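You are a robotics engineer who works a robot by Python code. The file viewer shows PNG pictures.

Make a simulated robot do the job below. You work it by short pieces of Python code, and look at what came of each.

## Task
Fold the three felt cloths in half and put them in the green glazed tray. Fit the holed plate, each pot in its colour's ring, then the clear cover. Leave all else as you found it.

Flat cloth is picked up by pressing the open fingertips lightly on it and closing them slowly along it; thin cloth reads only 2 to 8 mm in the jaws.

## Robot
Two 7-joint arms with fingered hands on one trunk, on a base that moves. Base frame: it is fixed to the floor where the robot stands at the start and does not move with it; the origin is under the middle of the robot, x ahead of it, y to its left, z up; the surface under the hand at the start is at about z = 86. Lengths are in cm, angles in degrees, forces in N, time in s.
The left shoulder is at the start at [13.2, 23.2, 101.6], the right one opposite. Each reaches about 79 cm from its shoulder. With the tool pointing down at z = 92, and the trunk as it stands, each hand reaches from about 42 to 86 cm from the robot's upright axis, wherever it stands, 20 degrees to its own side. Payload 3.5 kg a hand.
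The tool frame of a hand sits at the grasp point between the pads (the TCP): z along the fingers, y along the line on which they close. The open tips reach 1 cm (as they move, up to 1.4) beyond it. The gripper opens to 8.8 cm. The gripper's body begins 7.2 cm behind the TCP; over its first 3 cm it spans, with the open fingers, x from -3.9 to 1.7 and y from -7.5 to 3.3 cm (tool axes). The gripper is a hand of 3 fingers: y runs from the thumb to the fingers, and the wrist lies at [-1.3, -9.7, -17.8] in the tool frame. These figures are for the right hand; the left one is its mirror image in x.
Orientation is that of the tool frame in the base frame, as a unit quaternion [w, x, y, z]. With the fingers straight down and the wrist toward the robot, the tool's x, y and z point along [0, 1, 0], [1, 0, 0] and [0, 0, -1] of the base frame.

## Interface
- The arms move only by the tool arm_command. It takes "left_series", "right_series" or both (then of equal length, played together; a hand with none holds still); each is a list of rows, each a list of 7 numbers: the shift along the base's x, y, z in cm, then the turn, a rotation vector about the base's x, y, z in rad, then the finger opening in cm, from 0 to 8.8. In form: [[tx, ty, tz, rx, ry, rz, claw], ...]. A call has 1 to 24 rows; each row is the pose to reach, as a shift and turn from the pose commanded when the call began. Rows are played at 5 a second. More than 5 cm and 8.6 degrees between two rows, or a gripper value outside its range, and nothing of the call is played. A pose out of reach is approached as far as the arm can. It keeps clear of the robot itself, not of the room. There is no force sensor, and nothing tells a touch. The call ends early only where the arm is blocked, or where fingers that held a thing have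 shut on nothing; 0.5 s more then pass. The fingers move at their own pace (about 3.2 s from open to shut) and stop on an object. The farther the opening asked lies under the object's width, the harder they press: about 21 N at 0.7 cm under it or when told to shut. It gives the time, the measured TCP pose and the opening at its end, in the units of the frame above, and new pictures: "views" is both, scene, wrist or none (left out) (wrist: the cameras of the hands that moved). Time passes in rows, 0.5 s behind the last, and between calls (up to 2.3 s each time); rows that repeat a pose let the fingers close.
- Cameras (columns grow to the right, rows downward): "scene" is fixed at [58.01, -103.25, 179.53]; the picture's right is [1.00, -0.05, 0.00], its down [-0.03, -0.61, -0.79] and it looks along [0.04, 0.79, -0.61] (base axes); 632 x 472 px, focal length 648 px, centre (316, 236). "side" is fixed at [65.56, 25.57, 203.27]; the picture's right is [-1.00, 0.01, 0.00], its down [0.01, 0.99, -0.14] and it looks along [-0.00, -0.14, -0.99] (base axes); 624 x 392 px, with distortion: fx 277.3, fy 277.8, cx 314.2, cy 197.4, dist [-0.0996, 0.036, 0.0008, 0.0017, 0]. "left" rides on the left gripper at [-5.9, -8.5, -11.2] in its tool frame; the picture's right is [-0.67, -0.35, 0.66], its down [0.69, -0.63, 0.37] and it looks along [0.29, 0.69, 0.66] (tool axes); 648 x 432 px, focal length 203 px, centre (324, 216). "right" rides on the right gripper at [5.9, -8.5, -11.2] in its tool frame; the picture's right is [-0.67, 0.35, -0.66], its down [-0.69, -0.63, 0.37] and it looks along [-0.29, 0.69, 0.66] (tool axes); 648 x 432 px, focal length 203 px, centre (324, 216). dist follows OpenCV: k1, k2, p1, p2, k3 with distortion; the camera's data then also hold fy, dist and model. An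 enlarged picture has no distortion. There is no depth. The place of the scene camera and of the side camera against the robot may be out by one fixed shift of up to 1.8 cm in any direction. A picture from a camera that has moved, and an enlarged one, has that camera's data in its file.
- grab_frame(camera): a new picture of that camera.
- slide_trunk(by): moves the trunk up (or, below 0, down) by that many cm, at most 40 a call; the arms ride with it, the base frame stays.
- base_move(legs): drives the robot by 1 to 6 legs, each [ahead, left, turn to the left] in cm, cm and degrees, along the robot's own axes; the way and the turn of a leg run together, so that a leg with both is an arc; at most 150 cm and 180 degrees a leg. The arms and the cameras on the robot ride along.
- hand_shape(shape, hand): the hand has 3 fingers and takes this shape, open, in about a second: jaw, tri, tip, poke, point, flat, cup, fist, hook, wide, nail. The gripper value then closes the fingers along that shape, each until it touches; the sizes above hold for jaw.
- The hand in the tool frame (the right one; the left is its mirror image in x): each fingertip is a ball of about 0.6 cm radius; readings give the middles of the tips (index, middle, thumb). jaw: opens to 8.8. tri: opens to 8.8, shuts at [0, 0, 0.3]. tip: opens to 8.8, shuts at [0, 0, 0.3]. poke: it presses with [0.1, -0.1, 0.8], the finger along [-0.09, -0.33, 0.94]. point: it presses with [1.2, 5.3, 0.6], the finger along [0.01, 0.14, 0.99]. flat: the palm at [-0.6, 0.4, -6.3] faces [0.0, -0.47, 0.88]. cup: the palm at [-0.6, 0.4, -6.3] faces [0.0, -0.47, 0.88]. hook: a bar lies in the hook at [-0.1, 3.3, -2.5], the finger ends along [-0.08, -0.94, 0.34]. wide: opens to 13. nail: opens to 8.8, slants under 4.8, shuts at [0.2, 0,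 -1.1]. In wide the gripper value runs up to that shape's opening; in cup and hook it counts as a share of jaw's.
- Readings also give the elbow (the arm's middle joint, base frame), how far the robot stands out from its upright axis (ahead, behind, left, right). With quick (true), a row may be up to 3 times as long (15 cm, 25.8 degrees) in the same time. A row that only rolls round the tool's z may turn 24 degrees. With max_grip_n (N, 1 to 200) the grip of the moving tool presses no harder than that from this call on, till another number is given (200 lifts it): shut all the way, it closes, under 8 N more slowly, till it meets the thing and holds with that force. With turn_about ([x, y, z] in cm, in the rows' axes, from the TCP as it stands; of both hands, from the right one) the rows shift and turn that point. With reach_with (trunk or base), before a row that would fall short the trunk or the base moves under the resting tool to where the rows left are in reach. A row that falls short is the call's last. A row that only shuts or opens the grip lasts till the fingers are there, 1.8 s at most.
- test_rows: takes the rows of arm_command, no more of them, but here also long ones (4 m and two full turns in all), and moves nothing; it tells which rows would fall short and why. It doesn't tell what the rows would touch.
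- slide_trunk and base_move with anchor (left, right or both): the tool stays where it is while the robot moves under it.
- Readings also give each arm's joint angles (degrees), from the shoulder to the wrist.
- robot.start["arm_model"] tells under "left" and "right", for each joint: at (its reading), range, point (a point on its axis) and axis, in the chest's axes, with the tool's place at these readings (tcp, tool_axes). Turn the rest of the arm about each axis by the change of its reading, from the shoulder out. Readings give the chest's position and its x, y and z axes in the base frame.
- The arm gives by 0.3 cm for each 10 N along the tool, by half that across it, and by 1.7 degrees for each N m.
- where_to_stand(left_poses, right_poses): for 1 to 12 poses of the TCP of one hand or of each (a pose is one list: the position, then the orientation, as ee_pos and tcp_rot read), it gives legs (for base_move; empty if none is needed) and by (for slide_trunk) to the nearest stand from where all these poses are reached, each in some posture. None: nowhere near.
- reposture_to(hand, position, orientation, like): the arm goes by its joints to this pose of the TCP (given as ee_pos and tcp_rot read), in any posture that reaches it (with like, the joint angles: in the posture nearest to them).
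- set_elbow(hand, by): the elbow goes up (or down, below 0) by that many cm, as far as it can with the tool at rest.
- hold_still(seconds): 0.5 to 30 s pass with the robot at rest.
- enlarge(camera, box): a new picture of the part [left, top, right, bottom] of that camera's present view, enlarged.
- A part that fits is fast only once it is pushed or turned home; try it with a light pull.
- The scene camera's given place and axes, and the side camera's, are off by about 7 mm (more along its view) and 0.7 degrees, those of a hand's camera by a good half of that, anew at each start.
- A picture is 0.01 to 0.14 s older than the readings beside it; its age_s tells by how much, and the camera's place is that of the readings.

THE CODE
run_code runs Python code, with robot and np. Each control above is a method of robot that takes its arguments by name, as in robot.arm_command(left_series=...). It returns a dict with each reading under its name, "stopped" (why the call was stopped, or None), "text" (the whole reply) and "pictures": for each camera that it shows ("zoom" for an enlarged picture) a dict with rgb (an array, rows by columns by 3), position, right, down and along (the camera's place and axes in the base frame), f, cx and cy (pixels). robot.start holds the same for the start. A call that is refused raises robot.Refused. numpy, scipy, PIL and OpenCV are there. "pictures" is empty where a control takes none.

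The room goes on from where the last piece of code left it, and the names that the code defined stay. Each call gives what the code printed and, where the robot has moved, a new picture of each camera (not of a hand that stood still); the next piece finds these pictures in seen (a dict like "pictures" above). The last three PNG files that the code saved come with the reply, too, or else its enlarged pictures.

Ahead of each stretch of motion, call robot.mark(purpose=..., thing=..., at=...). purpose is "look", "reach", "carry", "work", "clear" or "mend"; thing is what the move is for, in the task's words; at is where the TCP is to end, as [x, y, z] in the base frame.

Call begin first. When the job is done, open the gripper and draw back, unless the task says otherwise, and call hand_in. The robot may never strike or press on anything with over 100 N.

Request:
begin()

```text
The code runs in /workdir/runs/start0.
clock: 0.0
left_ee_pos: [47.75, 26.34, 109.92]
left_tcp_rot: [0.0, 0.707, 0.708, -0.001]
left_gripper_width: 8.78
left_shape: jaw
left_fingertips: [[-0.45, 4.84, 0.19], [0.88, 4.98, 0.33], [0.01, -5.03, 0.09]]
left_joint angles: [113.9, 91.1, -43.5, 115.6, 139.6, -125.3, 98.0]
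left_elbow: [25.9, 48.5, 112.2]
right_ee_pos: [42.18, -42.47, 106.02]
right_tcp_rot: [-0.001, 0.707, 0.708, -0.001]
right_gripper_width: 8.75
right_shape: jaw
right_fingertips: [[0.48, 4.93, 0.16], [-0.94, 4.96, 0.29], [-0.03, -4.93, 0.08]]
right_joint angles: [144.0, 12.3, 85.5, 117.1, -44.8, -131.1, -50.6]
right_elbow: [37.1, -16.0, 119.1]
trunk travel left (down, up): [-9.9, 35.5]
robot x, y, heading: [0.1, -0.03, 0.1]
stands out: [54.0, 24.0, 55.0, 50.0]
chest position: [7.24, 0.06, 100.8]
chest axes: [[0.9444, -0.0002, -0.3288], [0.0, 1.0, -0.0006], [0.3288, 0.0005, 0.9444]]
at 0 s; pictures: scene, right, left, side
```

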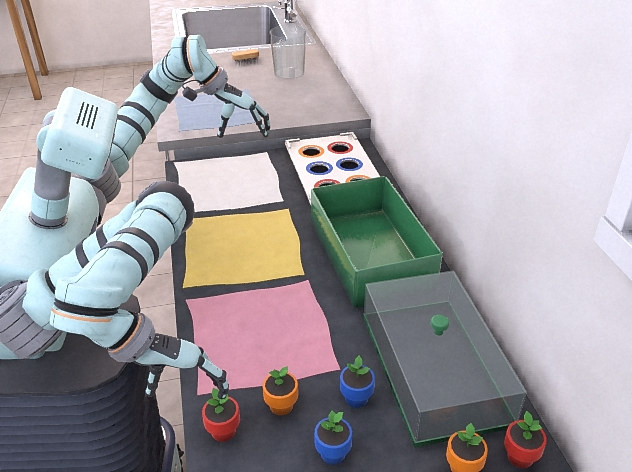

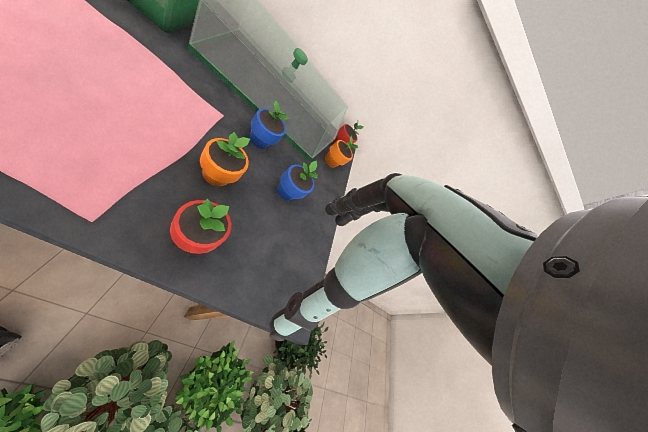

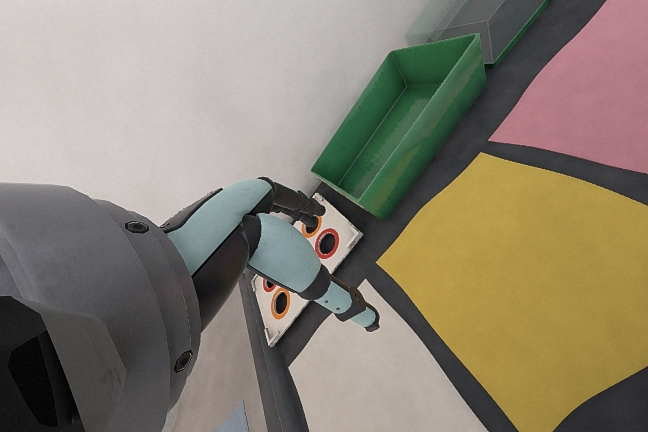

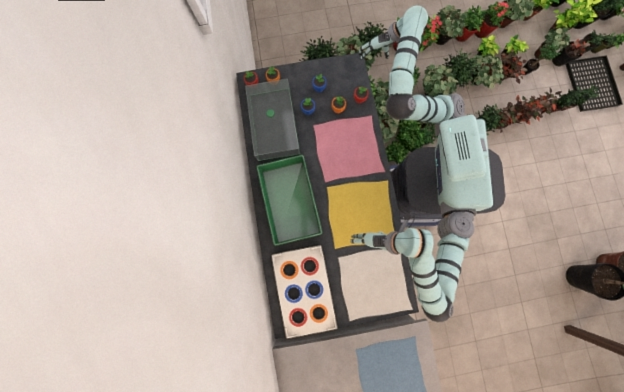

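```python
import json, os
from PIL import Image
print(os.getcwd())
print(robot.start.keys())
for k,v in robot.start['pictures'].items():
    print(k,{a:(b if a!='rgb' else b.shape) for a,b in v.items()})
print(robot.start['arm_model'])
def save(p,name):
    Image.fromarray(np.asarray(p['rgb']).astype(np.uint8)).save(name)
z1=robot.enlarge(camera='side',box=[220,40,440,220])['pictures']['zoom']; save(z1,'z1.png')
z2=robot.enlarge(camera='side',box=[235,175,455,355])['pictures']['zoom']; save(z2,'z2.png')
z3=robot.enlarge(camera='scene',box=[270,110,470,320])['pictures']['zoom']; save(z3,'z3.png')
for z in (z1,z2,z3): print({a:(b if a!='rgb' else b.shape) for a,b in z.items()})
```

```text
/workdir/runs/start0
dict_keys(['stopped', 'text', 'clock', 'left_ee_pos', 'left_tcp_rot', 'left_gripper_width', 'left_shape', 'left_fingertips', 'left_joint angles', 'left_elbow', 'right_ee_pos', 'right_tcp_rot', 'right_gripper_width', 'right_shape', 'right_fingertips', 'right_joint angles', 'right_elbow', 'trunk travel left (down, up)', 'robot x, y, heading', 'stands out', 'chest position', 'chest axes', 'pictures', 'arm_model'])
scene {'position': array([  58.01, -103.25,  179.53]), 'right': array([ 0.9986, -0.0525,  0.    ]), 'down': array([-0.0321, -0.6102, -0.7916]), 'along': array([ 0.0416,  0.7905, -0.611 ]), 'f': 648.4, 'cx': 316.0, 'cy': 236.0, 'age_s': 0.092, 'rgb': (472, 632, 3)}
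right {'position': array([ 33.73, -36.56, 117.21]), 'right': array([ 0.3511, -0.6681,  0.6561]), 'down': array([-0.6294, -0.6872, -0.3629]), 'along': array([ 0.6933, -0.2854, -0.6617]), 'f': 202.9, 'cx': 324.0, 'cy': 216.0, 'age_s': 0.033, 'rgb': (432, 648, 3)}
left {'position': array([ 39.27,  20.51, 121.07]), 'right': array([-0.3489, -0.6721, -0.653 ]), 'down': array([-0.6316,  0.6834, -0.366 ]), 'along': array([ 0.6924,  0.2849, -0.663 ]), 'f': 202.9, 'cx': 324.0, 'cy': 216.0, 'age_s': 0.032, 'rgb': (432, 648, 3)}
side {'position': array([ 65.56,  25.57, 203.27]), 'right': array([-0.9999,  0.01  ,  0.    ]), 'down': array([ 0.0099,  0.9903, -0.1385]), 'along': array([-0.0014, -0.1385, -0.9904]), 'f': 277.3, 'cx': 314.2, 'cy': 197.4, 'fy': 277.8, 'dist': array([-0.0996,  0.036 ,  0.0008,  0.0017,  0.    ]), 'model': 'radial', 'age_s': 0.086, 'rgb': (392, 624, 3)}
{'left': {'at': [113.95, 91.09, -43.54, 115.58, 139.64, -125.3, 98.04], 'range': [[-66.0, 170.0], [-23.0, 147.0], [-147.0, 147.0], [2.0, 144.0], [-164.0, 164.0], [-164.0, 164.0], [-172.0, 172.0]], 'point': [[3.55, 17.24, 0.03], [5.35, 23.15, 2.71], [7.63, 31.14, 6.26], [13.82, 48.47, 16.96], [16.4, 42.93, 24.35], [19.67, 27.47, 35.68], [24.25, 27.48, 32.63]], 'axis': [[0.0014, -0.9552, -0.296], [-0.4095, -0.2706, 0.8712], [-0.2516, -0.8845, -0.393], [0.9178, -0.0891, -0.387], [-0.1685, 0.795, -0.5827], [-0.8915, 0.1199, -0.4369], [-0.8326, -0.0008, 0.5538]], 'slides': [False, False, False, False, False, False, False], 'tcp': [34.71, 26.22, 22.12], 'tool_axes': [[-0.0012, 1.0, -0.0003], [0.9434, 0.0013, 0.3317], [0.3316, 0.0001, -0.9434]]}, 'right': {'at': [143.96, 12.26, 85.53, 117.14, -44.84, -131.09, -50.57], 'range': [[-66.0, 170.0], [-23.0, 147.0], [-147.0, 147.0], [2.0, 144.0], [-164.0, 164.0], [-164.0, 164.0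], [-172.0, 172.0]], 'point': [[3.55, -17.36, 0.01], [4.71, -23.03, 3.45], [9.98, -20.15, 10.2], [22.23, -16.05, 27.11], [21.16, -25.21, 29.72], [15.74, -43.88, 30.07], [20.32, -43.88, 27.02]], 'axis': [[-0.0011, -0.9555, 0.295], [0.811, -0.1734, -0.5588], [0.583, 0.3198, 0.7469], [0.8124, -0.2455, -0.5289], [-0.2786, -0.9603, 0.0178], [0.0466, -0.5499, -0.8339], [0.8327, 0.0008, -0.5538]], 'slides': [False, False, False, False, False, False, False], 'tcp': [30.78, -42.6, 16.5], 'tool_axes': [[-0.001, 1.0, 0.0], [0.9434, 0.0009, 0.3318], [0.3318, 0.0004, -0.9434]]}}
{'position': array([ 65.56,  25.57, 203.27]), 'right': array([-0.9999,  0.01  ,  0.    ]), 'down': array([ 0.0099,  0.9903, -0.1385]), 'along': array([-0.0014, -0.1385, -0.9904]), 'f': 574.4, 'cx': 277.8, 'cy': 340.8, 'age_s': 0.086, 'rgb': (388, 624, 3)}
{'position': array([ 65.56,  25.57, 203.27]), 'right': array([-0.9999,  0.01  ,  0.    ]), 'down': array([ 0.0099,  0.9903, -0.1385]), 'along': array([-0.0014, -0.1385, -0.9904]), 'f': 573.9, 'cx': 244.8, 'cy': 47.3, 'age_s': 0.086, 'rgb': (388, 624, 3)}
{'position': array([  58.01, -103.25,  179.53]), 'right': array([ 0.9986, -0.0525,  0.    ]), 'down': array([-0.0321, -0.6102, -0.7916]), 'along': array([ 0.0416,  0.7905, -0.611 ]), 'f': 1457.4, 'cx': 194.6, 'cy': 283.2, 'age_s': 0.092, 'rgb': (472, 632, 3)}
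at 0 s; pictures: z1.png, z2.png, z3.png
```

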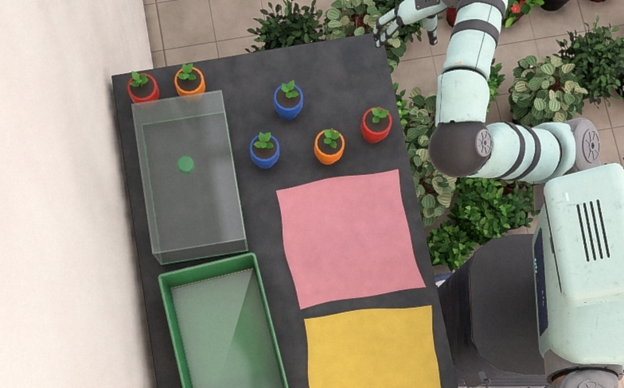

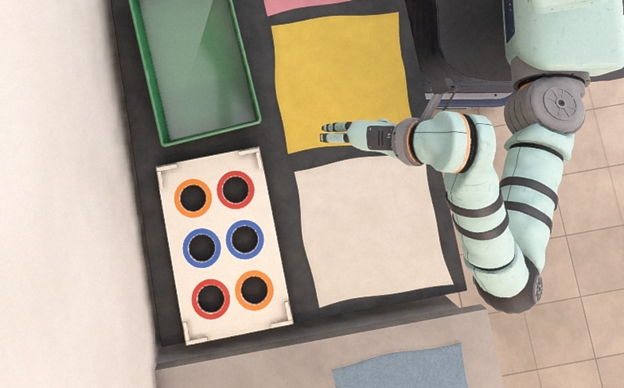

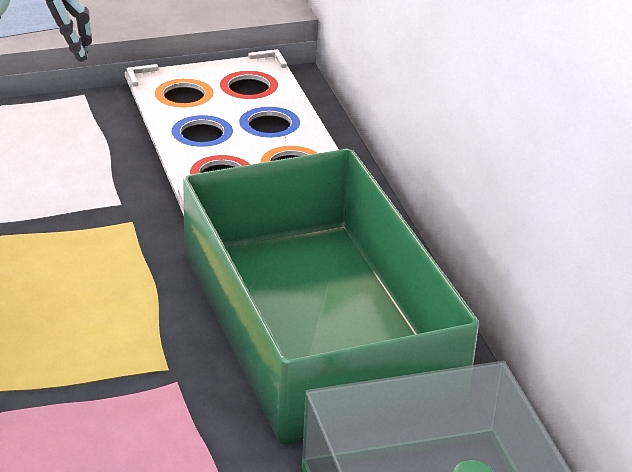

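```python
def zoom(cam,box,name):
    z=robot.enlarge(camera=cam,box=box)['pictures']['zoom']; save(z,name); return z
Z={}
Z['sp']=zoom('scene',[275,120,395,210],'z1.png')
Z['dp']=zoom('side',[235,240,385,345],'z2.png')
Z['sc']=zoom('scene',[340,260,600,472],'z3.png')
for z in Z.values(): print({a:(b if a!='rgb' else b.shape) for a,b in z.items() if a in('f','cx','cy','rgb')})
```

```text
{'f': 3400.5, 'cx': 216.4, 'cy': 608.4, 'rgb': (472, 632, 3)}
{'f': 981.4, 'cx': 328.4, 'cy': -150.9, 'rgb': (388, 624, 3)}
{'f': 1443.6, 'cx': -26.9, 'cy': -53.4, 'rgb': (472, 632, 3)}
at 0 s; pictures: z1.png, z2.png, z3.png
```

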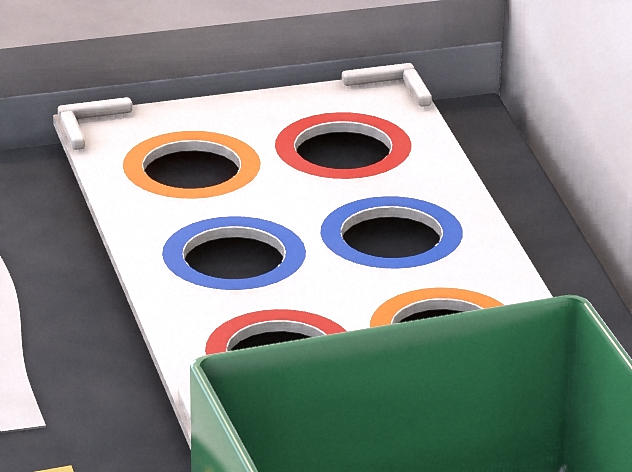

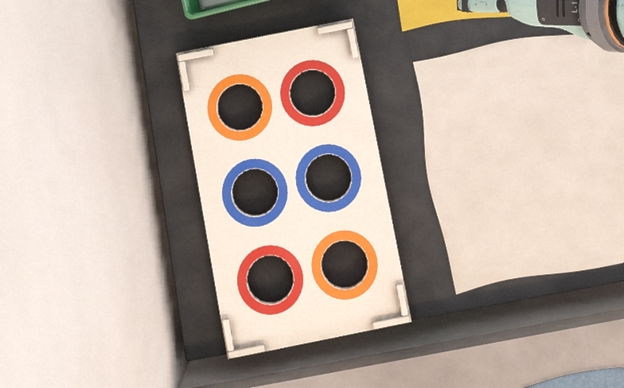

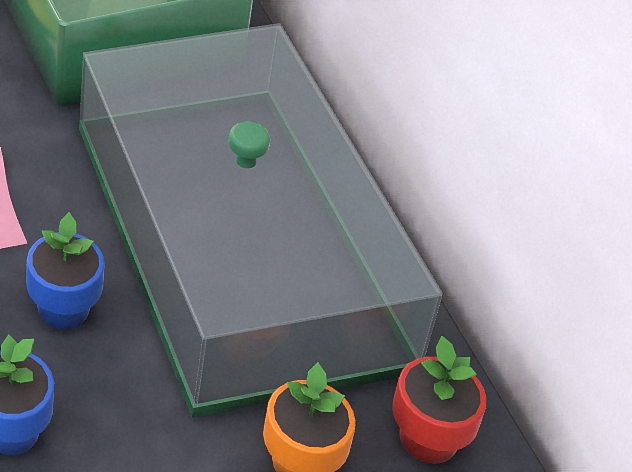

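```python
Z['lp']=zoom('left',[240,170,400,360],'z1.png')
Z['lt']=zoom('left',[295,20,515,230],'z2.png')
Z['rp']=zoom('right',[150,20,390,270],'z3.png')
for z in Z.values(): print({a:(b if a!='rgb' else b.shape) for a,b in z.items() if a in('f','cx','cy','rgb')})
```

```text
{'f': 3400.5, 'cx': 216.4, 'cy': 608.4, 'rgb': (472, 632, 3)}
{'f': 981.4, 'cx': 328.4, 'cy': -150.9, 'rgb': (388, 624, 3)}
{'f': 1443.6, 'cx': -26.9, 'cy': -53.4, 'rgb': (472, 632, 3)}
{'f': 461.4, 'cx': 333.1, 'cy': 104.6, 'rgb': (432, 648, 3)}
{'f': 417.4, 'cx': 157.4, 'cy': 403.2, 'rgb': (432, 648, 3)}
{'f': 350.6, 'cx': 417.3, 'cy': 338.7, 'rgb': (432, 648, 3)}
at 0 s; pictures: z1.png, z2.png, z3.png
```

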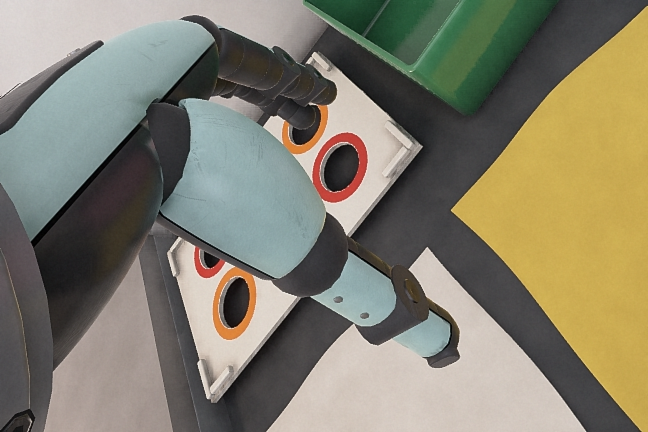

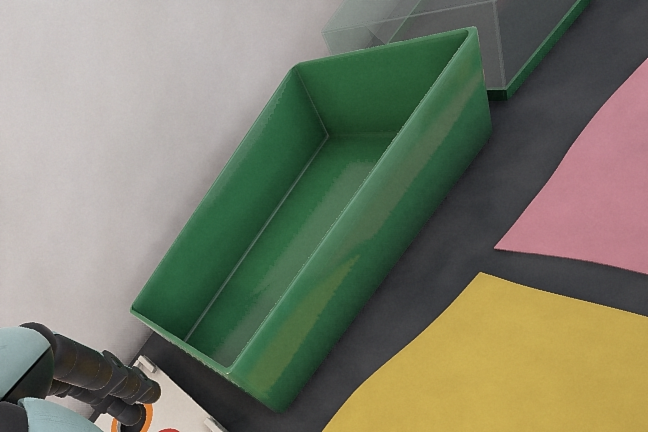

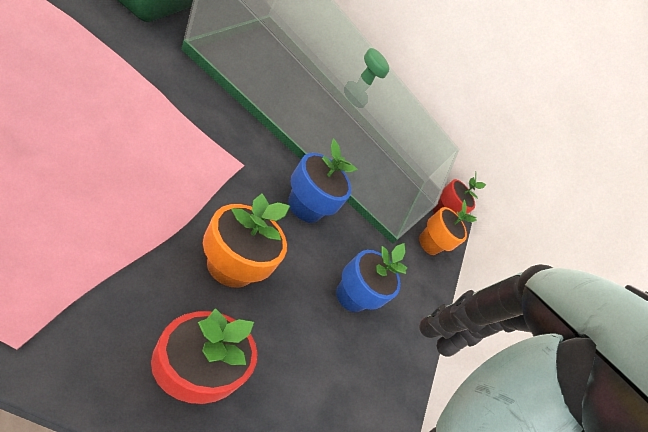

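```python
import cv2
from scipy.spatial.transform import Rotation as Rot
from scipy.optimize import least_squares
np.set_printoptions(precision=2,suppress=True,linewidth=160)
def Rm(p): return np.array([p['right'],p['down'],p['along']],float)
def ray(p,u,v):
    x=(u-p['cx'])/p['f']; y=(v-p['cy'])/p.get('fy',p['f'])
    if 'dist' in p:
        x,y=cv2.undistortPoints(np.array([[[x,y]]],float),np.eye(3),np.array(p['dist'],float))[0,0]
    d=Rm(p).T@np.array([x,y,1.0]); return np.array(p['position'],float),d/np.linalg.norm(d)
def proj(p,X):
    X=np.atleast_2d(np.array(X,float)); c=(X-p['position'])@Rm(p).T
    x=c[:,0]/c[:,2]; y=c[:,1]/c[:,2]
    if 'dist' in p:
        k1,k2,p1,p2,k3=p['dist']; r2=x*x+y*y; s=1+k1*r2+k2*r2**2+k3*r2**3
        x,y=x*s+2*p1*x*y+p2*(r2+2*x*x), y*s+p1*(r2+2*y*y)+2*p2*x*y
    return np.stack([p['cx']+p['f']*x,p['cy']+p.get('fy',p['f'])*y],1)
def onz(p,u,v,z):
    o,d=ray(p,u,v); return o+d*(z-o[2])/d[2]
def tri(obs):
    A=np.zeros((3,3));b=np.zeros(3);rs=[]
    for p,u,v in obs:
        o,d=ray(p,u,v);M=np.eye(3)-np.outer(d,d);A+=M;b+=M@o;rs.append((o,M))
    X=np.linalg.solve(A,b); return X,np.array([np.linalg.norm(M@(X-o)) for o,M in rs])
def mosaic(cam,box,s):
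    # a sharp pinhole picture of a box of the camera's view at scale s, stitched of enlarged ones
    base=robot.start['pictures'][cam]; H,W=base['rgb'].shape[:2]
    l,t,r,b=box; out=None
    tw,th=W/s,H/s
    nx=max(1,int(np.ceil((r-l)/(tw*0.85)))); ny=max(1,int(np.ceil((b-t)/(th*0.85))))
    tiles=[]
    for i in range(nx):
        for j in range(ny):
            cx=l+(i+.5)*(r-l)/nx; cy=t+(j+.5)*(b-t)/ny
            x0=int(np.clip(cx-tw/2,0,W-tw)); y0=int(np.clip(cy-th/2,0,H-th))
            tiles.append(robot.enlarge(camera=cam,box=[x0,y0,int(x0+tw),int(y0+th)])['pictures']['zoom'])
    f=base['f']*s
    P={k:tiles[0][k] for k in('position','right','down','along')}
    P['f']=f; P['cx']=(base['cx']-l)*s; P['cy']=(base['cy']-t)*s
    w,h=int((r-l)*s),int((b-t)*s)
    acc=np.zeros((h,w,3),np.float32); wt=np.zeros((h,w),np.float32)
    uu,vv=np.meshgrid(np.arange(w),np.arange(h))
    for z in tiles:
        mx=((uu+.5-P['cx'])/f*z['f']+z['cx']-.5).astype(np.float32); my=((vv+.5-P['cy'])/f*z['f']+z['cy']-.5).astype(np.float32)
        hh,ww=z['rgb'].shape[:2]
        m=np.clip(np.minimum(np.minimum(mx,ww-1-mx),np.minimum(my,hh-1-my)),0,30).astype(np.float32)
        im=cv2.remap(np.asarray(z['rgb']).astype(np.float32),mx,my,cv2.INTER_LINEAR)
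        acc+=im*m[...,None]; wt+=m
    P['rgb']=(acc/np.maximum(wt,1e-6)[...,None]).clip(0,255).astype(np.uint8)
    return P
M={}
M['side']=mosaic('side',[225,45,445,355],4)
M['scene']=mosaic('scene',[160,120,570,472],3)
save(M['side'],'m_side.png'); save(M['scene'],'m_scene.png')
```

```text
at 0 s; pictures: m_side.png, m_scene.png
```

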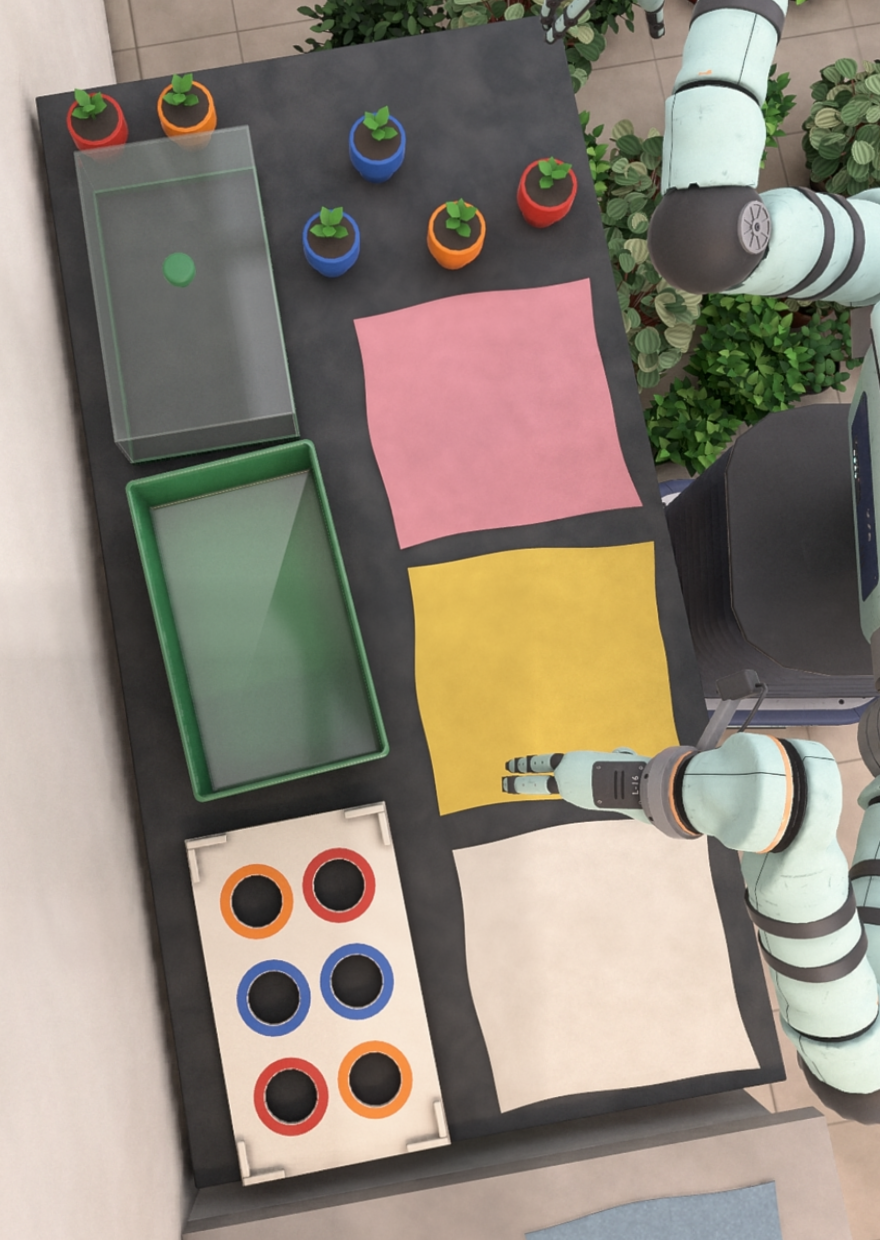

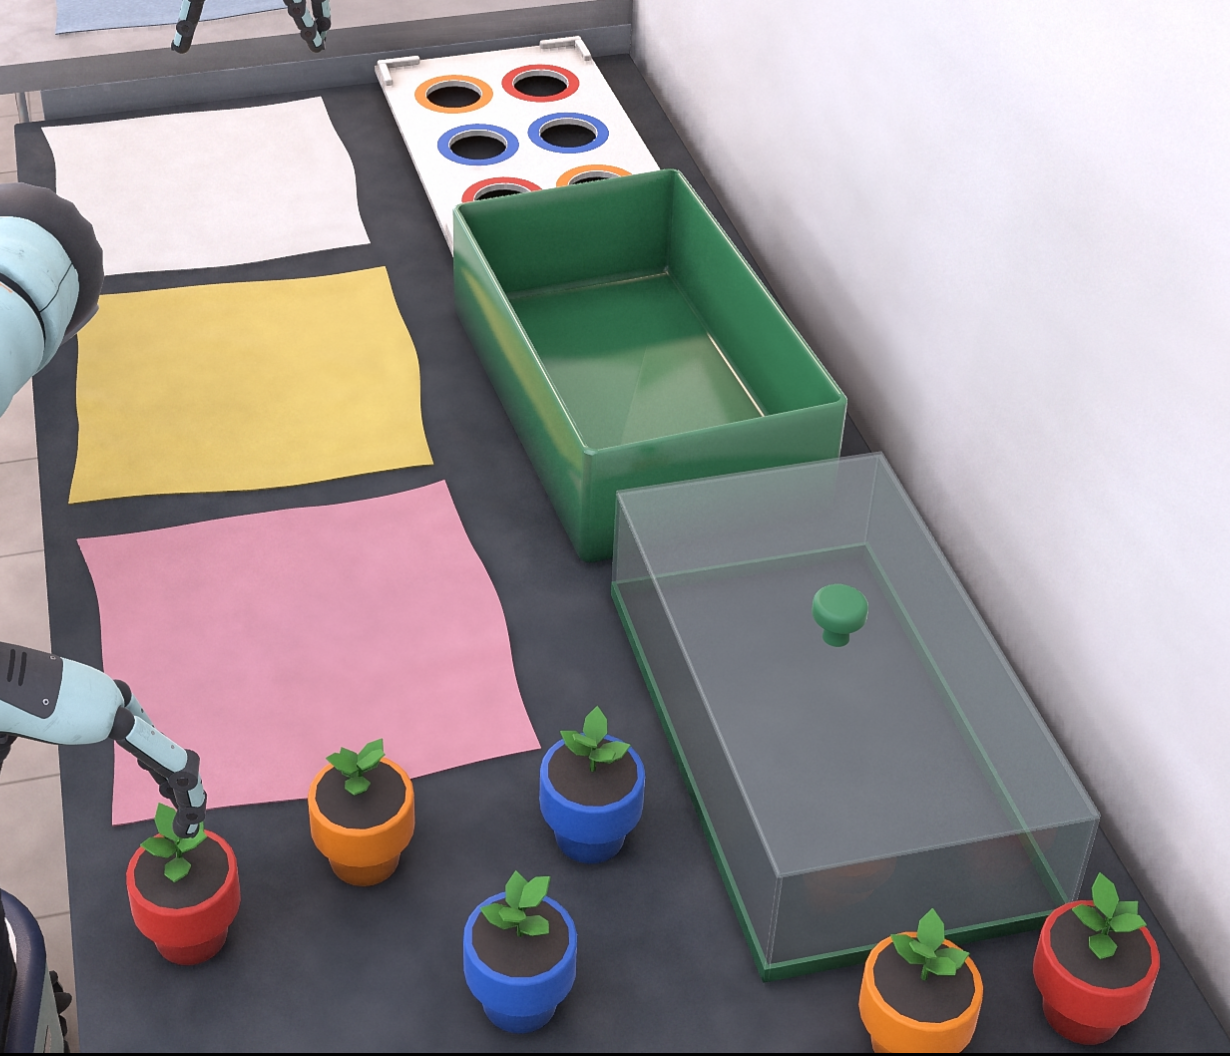

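```python
M['left']=mosaic('left',[240,0,648,432],3)
M['right']=mosaic('right',[0,0,400,360],3)
save(M['left'],'m_left.png'); save(M['right'],'m_right.png')
```

```text
at 0 s; pictures: m_left.png, m_right.png
```

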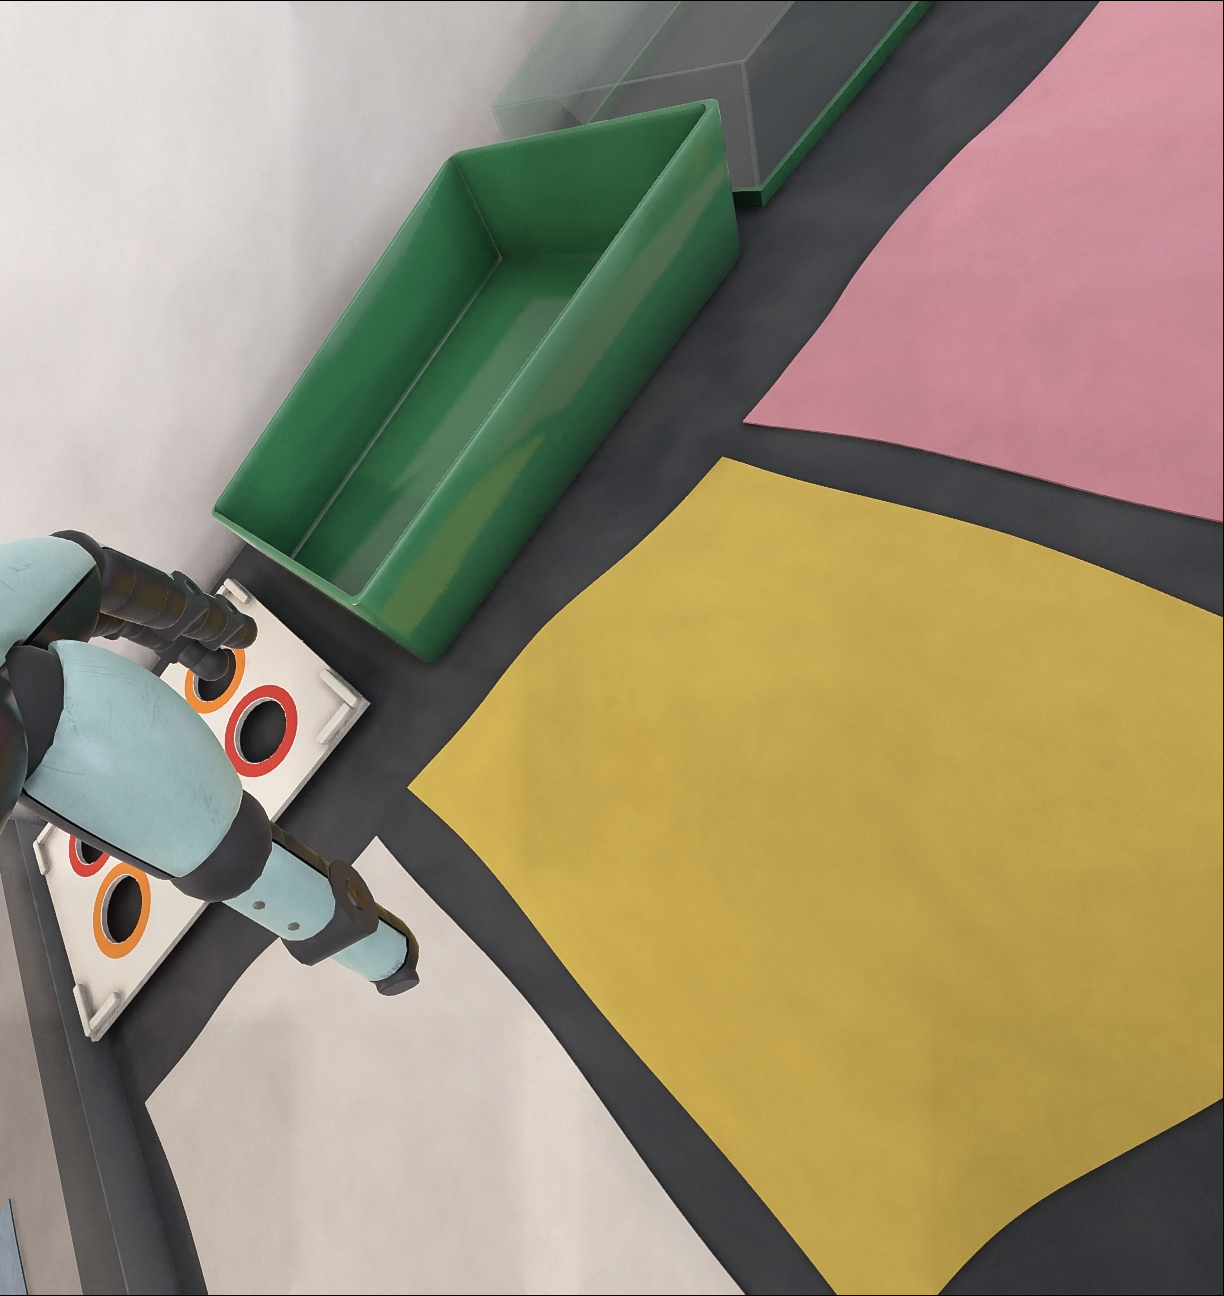

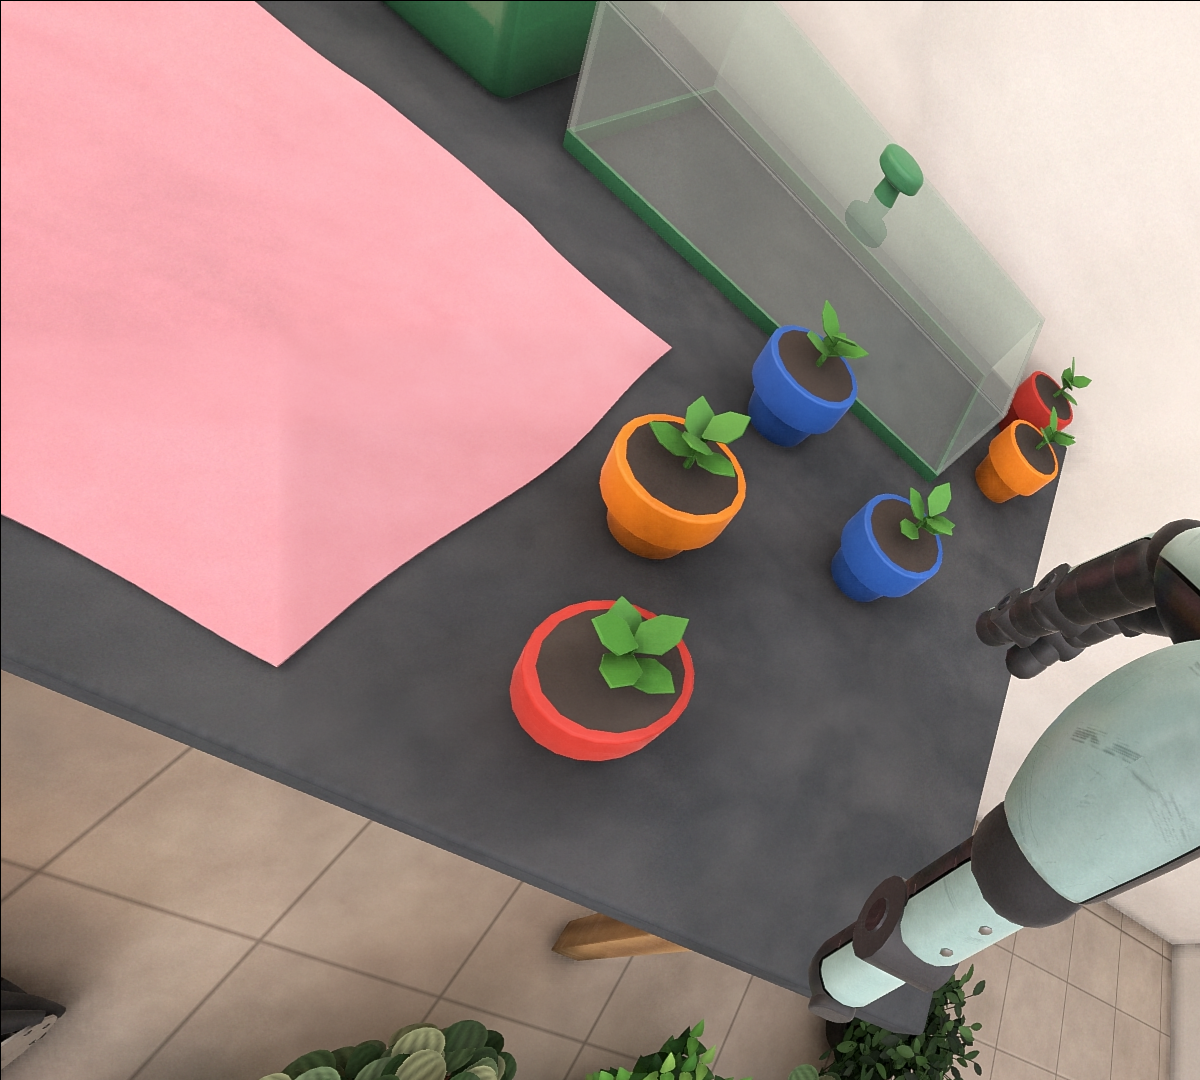

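```python
OBS=[]
def add(cam,p,d,sig=1.0):
    for k,(u,v) in d.items(): OBS.append((cam,p,k,u,v,sig))
add('side',M['side'],dict(pFR=(354,319),pNR=(590,278),pNL=(643,506),pFL=(401,549),yFR=(408,568),yNR=(654,541),yFL=(440,815),wFR=(453,850),wFL=(501,1112),wNL=(760,1068),
 rOF=(256.5,901),rRN=(339,885),rBF=(273.5,997.5),rBN=(357,981),rRF=(290.5,1096.5),rON=(375,1079),plNR=(385,801),cFR=(75,152),cNR=(248,126),cNL=(296,413),cFL=(114,442),knob=(178,268)))
add('scene',M['scene'],dict(pFR=(541,748),pNR=(113,825),pNL=(77,539),pFL=(444,480),yFR=(433,464),yNR=(69,503),yFL=(386,266),wFR=(370,243),wFL=(322,97),wNL=(42,127),
 rON=(454,94),rRF=(540.5,83),rBN=(478,144.5),rBF=(568,132.5),cNL=(616,492),cFL=(882,453),cFR=(1099,816),cNR=(778,878),knob=(840,603),cbNR=(763,981),cbNL=(611,597)))
add('left',M['left'],dict(pFL=(743,422),yFR=(723,457),yFL=(407,788),wFR=(376,836),wFL=(145,1103),rRN=(261,731),rON=(122,911),plNR=(369,703),cNL=(744,62),cFL=(493,105),cbNL=(762,206)),1.5)
add('right',M['right'],dict(pFR=(672,347),pNR=(277,667),cFR=(1043,320),cbNR=(935,481),cbNL=(564,146)),1.5)
CAMS=['side','scene','left','right']
CAL={c:np.zeros(6) for c in CAMS}
def cal(cam,p,c=None):
    c=CAL[cam] if c is None else c
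    R=Rm(p); q=dict(p)
    q['position']=np.array(p['position'],float)+R.T@c[:3]
    R2=Rot.from_rotvec(np.radians(c[3:])).as_matrix()@R
    q['right'],q['down'],q['along']=R2
    return q
KNOWN={}
def quat2R(q): return Rot.from_quat([q[1],q[2],q[3],q[0]]).as_matrix()
def R2quat(R):
    q=Rot.from_matrix(R).as_quat(); return [float(q[3]),float(q[0]),float(q[1]),float(q[2])]
FLAT=['pFR','pNR','pNL','pFL','yFR','yNR','yFL','wFR','wFL','wNL']
def BA(verbose=True):
    names=sorted({o[2] for o in OBS if o[2] not in KNOWN})
    X0=[]
    for n in names:
        ob=[(cal(o[0],o[1]),o[3],o[4]) for o in OBS if o[2]==n]
        X0.append(tri(ob)[0] if len(ob)>1 else onz(*ob[0],87))
    x0=np.concatenate([np.concatenate([CAL[c] for c in CAMS]),np.zeros(3),[86.2],np.ravel(X0)])
    def unpack(x):
        return {c:x[6*i:6*i+6] for i,c in enumerate(CAMS)},x[24:27],x[27],{**KNOWN,**dict(zip(names,x[28:].reshape(-1,3)))}
    def res(x):
        C,sh,zt,P=unpack(x); r=[]; cache={}
        for cam,p,n,u,v,s in OBS:
            if id(p) not in cache: cache[id(p)]=cal(cam,p,C[cam])
            r+=list((proj(cache[id(p)],P[n])[0]-[u,v])/s)
        for c in CAMS:
            if c in('side','scene'):
                r+=list((C[c][:3]-Rm(robot.start['pictures'][c])@sh)/np.array([.45,.45,.8]))+list(C[c][3:]/.45)
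            else: r+=list(C[c][:3]/np.array([.25,.25,.4]))+list(C[c][3:]/.28)
        r+=list(sh/1.0)
        for n in names:
            if n in FLAT: r.append((P[n][2]-zt)/.08)
            if sum(o[2]==n for o in OBS)==1: r.append((P[n][2]-87.5)/5)
        return np.array(r)
    s=least_squares(res,x0,loss='soft_l1',f_scale=2)
    C,sh,zt,P=unpack(s.x)
    for c in CAMS: CAL[c]=C[c].copy()
    if verbose:
        print('cost',s.cost,'zt',zt,'shift',sh)
        for c in CAMS: print(c,C[c])
        r=res(s.x)[:2*len(OBS)].reshape(-1,2)
        for o,e in zip(OBS,r):
            if np.abs(e).max()>1.8: print('  big',o[0],o[2],e)
    return P
P=BA()
for k,v in P.items(): print(k,v)
# fingertips against the pictures
st=robot.start
for h in('left','right'):
    R=quat2R(st[h+'_tcp_rot']); T=np.array(st[h+'_ee_pos'])+np.array(st[h+'_fingertips'])@R.T
    for c in('side','scene',h): print(h,c,proj(cal(c,M[c]),T).round(0).tolist())
```

```text
cost 15.00810044667034 zt 85.97376388475472 shift [-0.08 -0.31 -1.45]
side [ 0.1  -0.11  1.6   0.29  0.1   0.46]
scene [-0.05  1.54  0.88 -0.87  0.42 -0.22]
left [-0.17 -0.02 -0.49 -0.13  0.05  0.02]
right [-0.06  0.04  0.4   0.38 -0.23  0.07]
  big left cFL [-2.01  0.32]
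cFL [89.5  -6.07 94.93]
cFR [ 94.47 -36.69  94.89]
cNL [71.55 -8.84 94.84]
cNR [ 76.65 -39.64  94.73]
cbNL [71.6  -8.99 85.72]
cbNR [ 76.51 -39.96  86.36]
knob [ 83.02 -22.76  97.82]
pFL [60.79  3.22 86.03]
pFR [ 65.75 -22.35  85.97]
pNL [34.94 -1.46 85.96]
pNR [ 39.88 -26.97  86.  ]
plNR [62.67 29.47 87.46]
rBF [73.8  48.61 87.85]
rBN [65.55 47.05 87.82]
rOF [75.61 39.35 87.5 ]
rON [63.77 56.39 87.74]
rRF [72.06 57.96 87.81]
rRN [67.34 37.76 87.6 ]
wFL [51.3  59.97 85.96]
wFR [55.72 34.48 85.99]
wNL [25.34 55.84 85.97]
yFL [56.98 30.98 85.96]
yFR [60.05  5.22 85.95]
yNR [33.94  2.36 85.97]
left side [[514.0, 767.0], [513.0, 783.0], [635.0, 772.0]]
left scene [[317.0, 42.0], [319.0, 35.0], [184.0, 41.0]]
left left [[230.0, 631.0], [204.0, 659.0], [374.0, 951.0]]
right side [[552.0, 35.0], [551.0, 22.0], [657.0, 29.0]]
right scene [[187.0, 797.0], [185.0, 822.0], [-26.0, 813.0]]
right right [[1001.0, 623.0], [1029.0, 657.0], [854.0, 965.0]]
at 0 s; pictures: none, as the robot has not moved
```

```python
M['floor']=mosaic('side',[330,0,624,392],3); save(M['floor'],'m_floor.png')
Z['h1']=zoom('scene',[150,25,290,145],'z1.png')
Z['h2']=zoom('scene',[0,270,260,472],'z2.png')
```

```text
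at 0 s; pictures: m_floor.png, z1.png, z2.png
```

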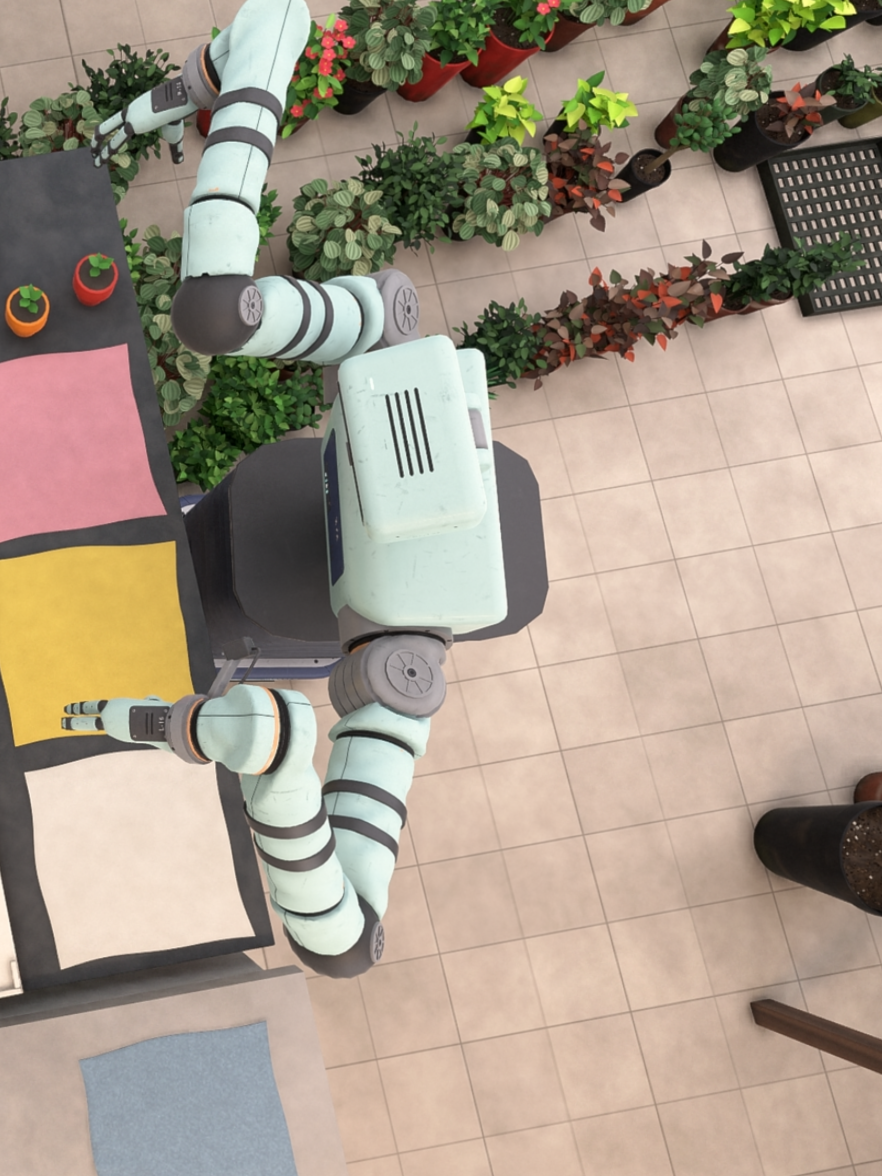

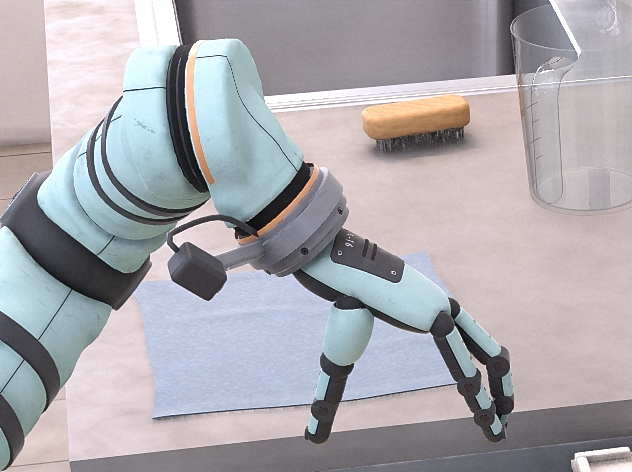

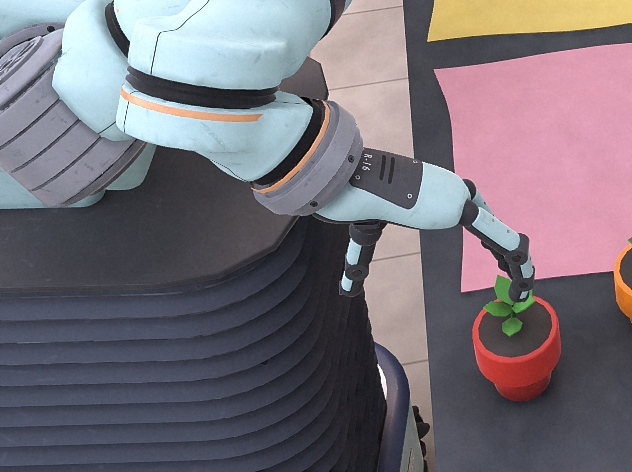

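```python
S=cal('side',M['side']); C=cal('scene',M['scene']); L=cal('left',M['left']); Rr=cal('right',M['right']); F=cal('side',M['floor'])
print('table corners',onz(S,36,97,86),onz(S,787,1080,86),onz(S,561,15,86),onz(S,196,1188,86),onz(C,631,56,86),onz(C,17,122,86))
print('base',[onz(F,u,v,z) for u,v,z in[(182,497,15),(215,678,15),(335,678,15),(232,590,70),(548,590,70),(290,440,70),(290,640,70)]])
print('plants',[onz(F,u,v,25) for u,v in[(175,480),(215,485),(300,430),(480,395),(540,380),(620,350)]])
print('counter',tri([(S,819,1108),(C,0,66)]), onz(S,819,1108,90))
# tray outer top corners
for n,ob in dict(NR=[(S,313,439),(C,589,457),(L,718,99)],FR=[(S,125,482),(C,849,400),(L,452,153)],FL=[(S,196,802),(C,679,168),(L,211,515)],NL=[(S,390,755),(C,452,206),(L,355,607)]).items():
    print('tray',n,*tri(ob))
print('tray inner floor FL',*tri([(C,668,271),(S,213,790)]),'FR',*tri([(L,501,258),(S,153,507)]))
for n,ob in dict(red1=[(S,547,186),(C,182,867),(Rr,611,668)],or1=[(S,456.5,228),(C,361,790),(Rr,682,467)],bl1=[(S,331,237),(C,593,770),(Rr,812,365)],bl2=[(S,377,139),(C,520,935),(Rr,903,532)],or2=[(S,186,106),(C,923,977),(Rr,1032,447)],red2=[(S,97,117),(C,1099,945),(Rr,1050,398)]).items():
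    print('pot',n,*tri(ob))
print('pink edges',[np.linalg.norm(P[a]-P[b]) for a,b in[('pFR','pFL'),('pFL','pNL'),('pNL','pNR'),('pNR','pFR')]])
```

```text
table corners [101.4  -48.47  86.  ] [22.76 56.98 86.  ] [ 42.21 -58.35  86.  ] [81.41 67.03 86.  ] [81.65 66.07 86.  ] [22.88 56.86 86.  ]
base [array([ 12.73, -21.9 ,  15.  ]), array([ 6.96, 19.54, 15.  ]), array([-19.83,  19.58,  15.  ]), array([20.86,  7.23, 70.  ]), array([-29.6 ,   7.33,  70.  ]), array([ 10.21, -17.54,  70.  ]), array([12.04, 15.25, 70.  ])]
plants [array([ 16.93, -23.18,  25.  ]), array([  8.25, -22.04,  25.  ]), array([-10.99, -34.43,  25.  ]), array([-51.27, -42.38,  25.  ]), array([-64.88, -45.82,  25.  ]), array([-83.38, -52.77,  25.  ])]
counter (array([21.88, 58.06, 91.3 ]), array([0.05, 0.05])) [21.3  58.45 90.  ]
tray NR [69.97 -6.01 95.59] [0.19 0.12 0.12]
tray FR [88.11 -1.61 95.76] [0.07 0.17 0.19]
tray FL [80.73 29.27 95.49] [0.04 0.19 0.16]
tray NL [62.39 24.81 95.66] [0.07 0.03 0.06]
tray inner floor FL [80.31 28.37 86.28] [0.01 0.01] FR [87.1  -1.21 86.61] [0.07 0.07]
pot red1 [ 45.12 -34.72  91.48] [0.19 0.12 0.11]
pot or1 [ 54.85 -29.96  91.58] [0.11 0.09 0.11]
pot bl1 [ 68.11 -29.03  91.43] [0.08 0.04 0.09]
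pot bl2 [ 63.22 -40.02  91.54] [0.05 0.08 0.08]
pot or2 [ 83.67 -43.77  91.51] [0.11 0.06 0.12]
pot red2 [ 93.17 -42.47  91.51] [0.18 0.2  0.2 ]
pink edges [np.float64(26.04194233023993), np.float64(26.270942110421096), np.float64(25.98370381294548), np.float64(26.282305711013006)]
at 0 s; pictures: none, as the robot has not moved
```

```python
R0=np.array([[0,1,0],[1,0,0],[0,0,-1]],float).T
def RT(yaw=0,pitch=0,roll=0):
    return (Rot.from_euler('z',yaw,degrees=True)*Rot.from_euler('y',-pitch,degrees=True)*Rot.from_euler('x',roll,degrees=True)).as_matrix()@R0
def U(a): a=np.radians(a); return np.array([np.cos(a),np.sin(a),0])
def V(a): return U(a+90)
def pose(p,R): return [float(x) for x in p]+R2quat(R)
TR=np.array([75.3,11.6,0]); TA=13.6
def wts(l=None,r=None):
    kw={}
    if l: kw['left_poses']=l
    if r: kw['right_poses']=r
    o=robot.where_to_stand(**kw); return o['text']
def pair(c,a,z,d=10,pitch=0):
    c=np.array([c[0],c[1],z]); return pose(c+d*V(a),RT(a,pitch)),pose(c-d*V(a),RT(a,pitch))
CL=dict(pink=((50.3,-11.9),10.8),yellow=((45.5,16.7),6.5),white=((40.5,45.1),9.5))
tl,tr_=pair(TR+4.4*U(TA),TA,88.5)
print('tray',wts([tl],[tr_]))
for k,(c,a) in CL.items():
    l,r=pair(c,a,87)
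    print(k,wts([l],[r])); print(k,'+tray',wts([l,tl],[r,tr_]))
for pit in(0,15,30,45):
    print('red2',pit,wts(None,[pose([93.17,-42.47,90.3],RT(-10,pit))]))
print('knob',wts(None,[pose([83,-22.8,97],RT(9,0)),pose([75.3,11.6,119],RT(13,0))]))
print('plate',wts([pose([69.7,47.8,87],RT(11,0)),pose([75.3,11.6,100],RT(13,0))],None))
```

```text
tray legs: [[7.5, 0.0, 0.0], [0.0, 0.0, 15.0]]
by: 0.0
pink legs: []
by: 0.0
pink +tray legs: None
by: None
yellow legs: []
by: 0.0
yellow +tray legs: [[7.5, 0.0, 0.0], [0.0, 0.0, 15.0]]
by: 0.0
white legs: [[0.0, 15.0, 0.0]]
by: 0.0
white +tray legs: None
by: None
red2 0 legs: None
by: None
red2 15 legs: None
by: None
red2 30 legs: [[7.5, 0.0, 0.0], [0.0, 0.0, 15.0]]
by: 0.0
red2 45 legs: [[7.5, 0.0, 0.0], [0.0, 0.0, 15.0]]
by: 0.0
knob legs: None
by: None
plate legs: [[7.5, 0.0, 0.0], [0.0, 0.0, -15.0]]
by: 0.0
at 0 s; pictures: scene, side
```

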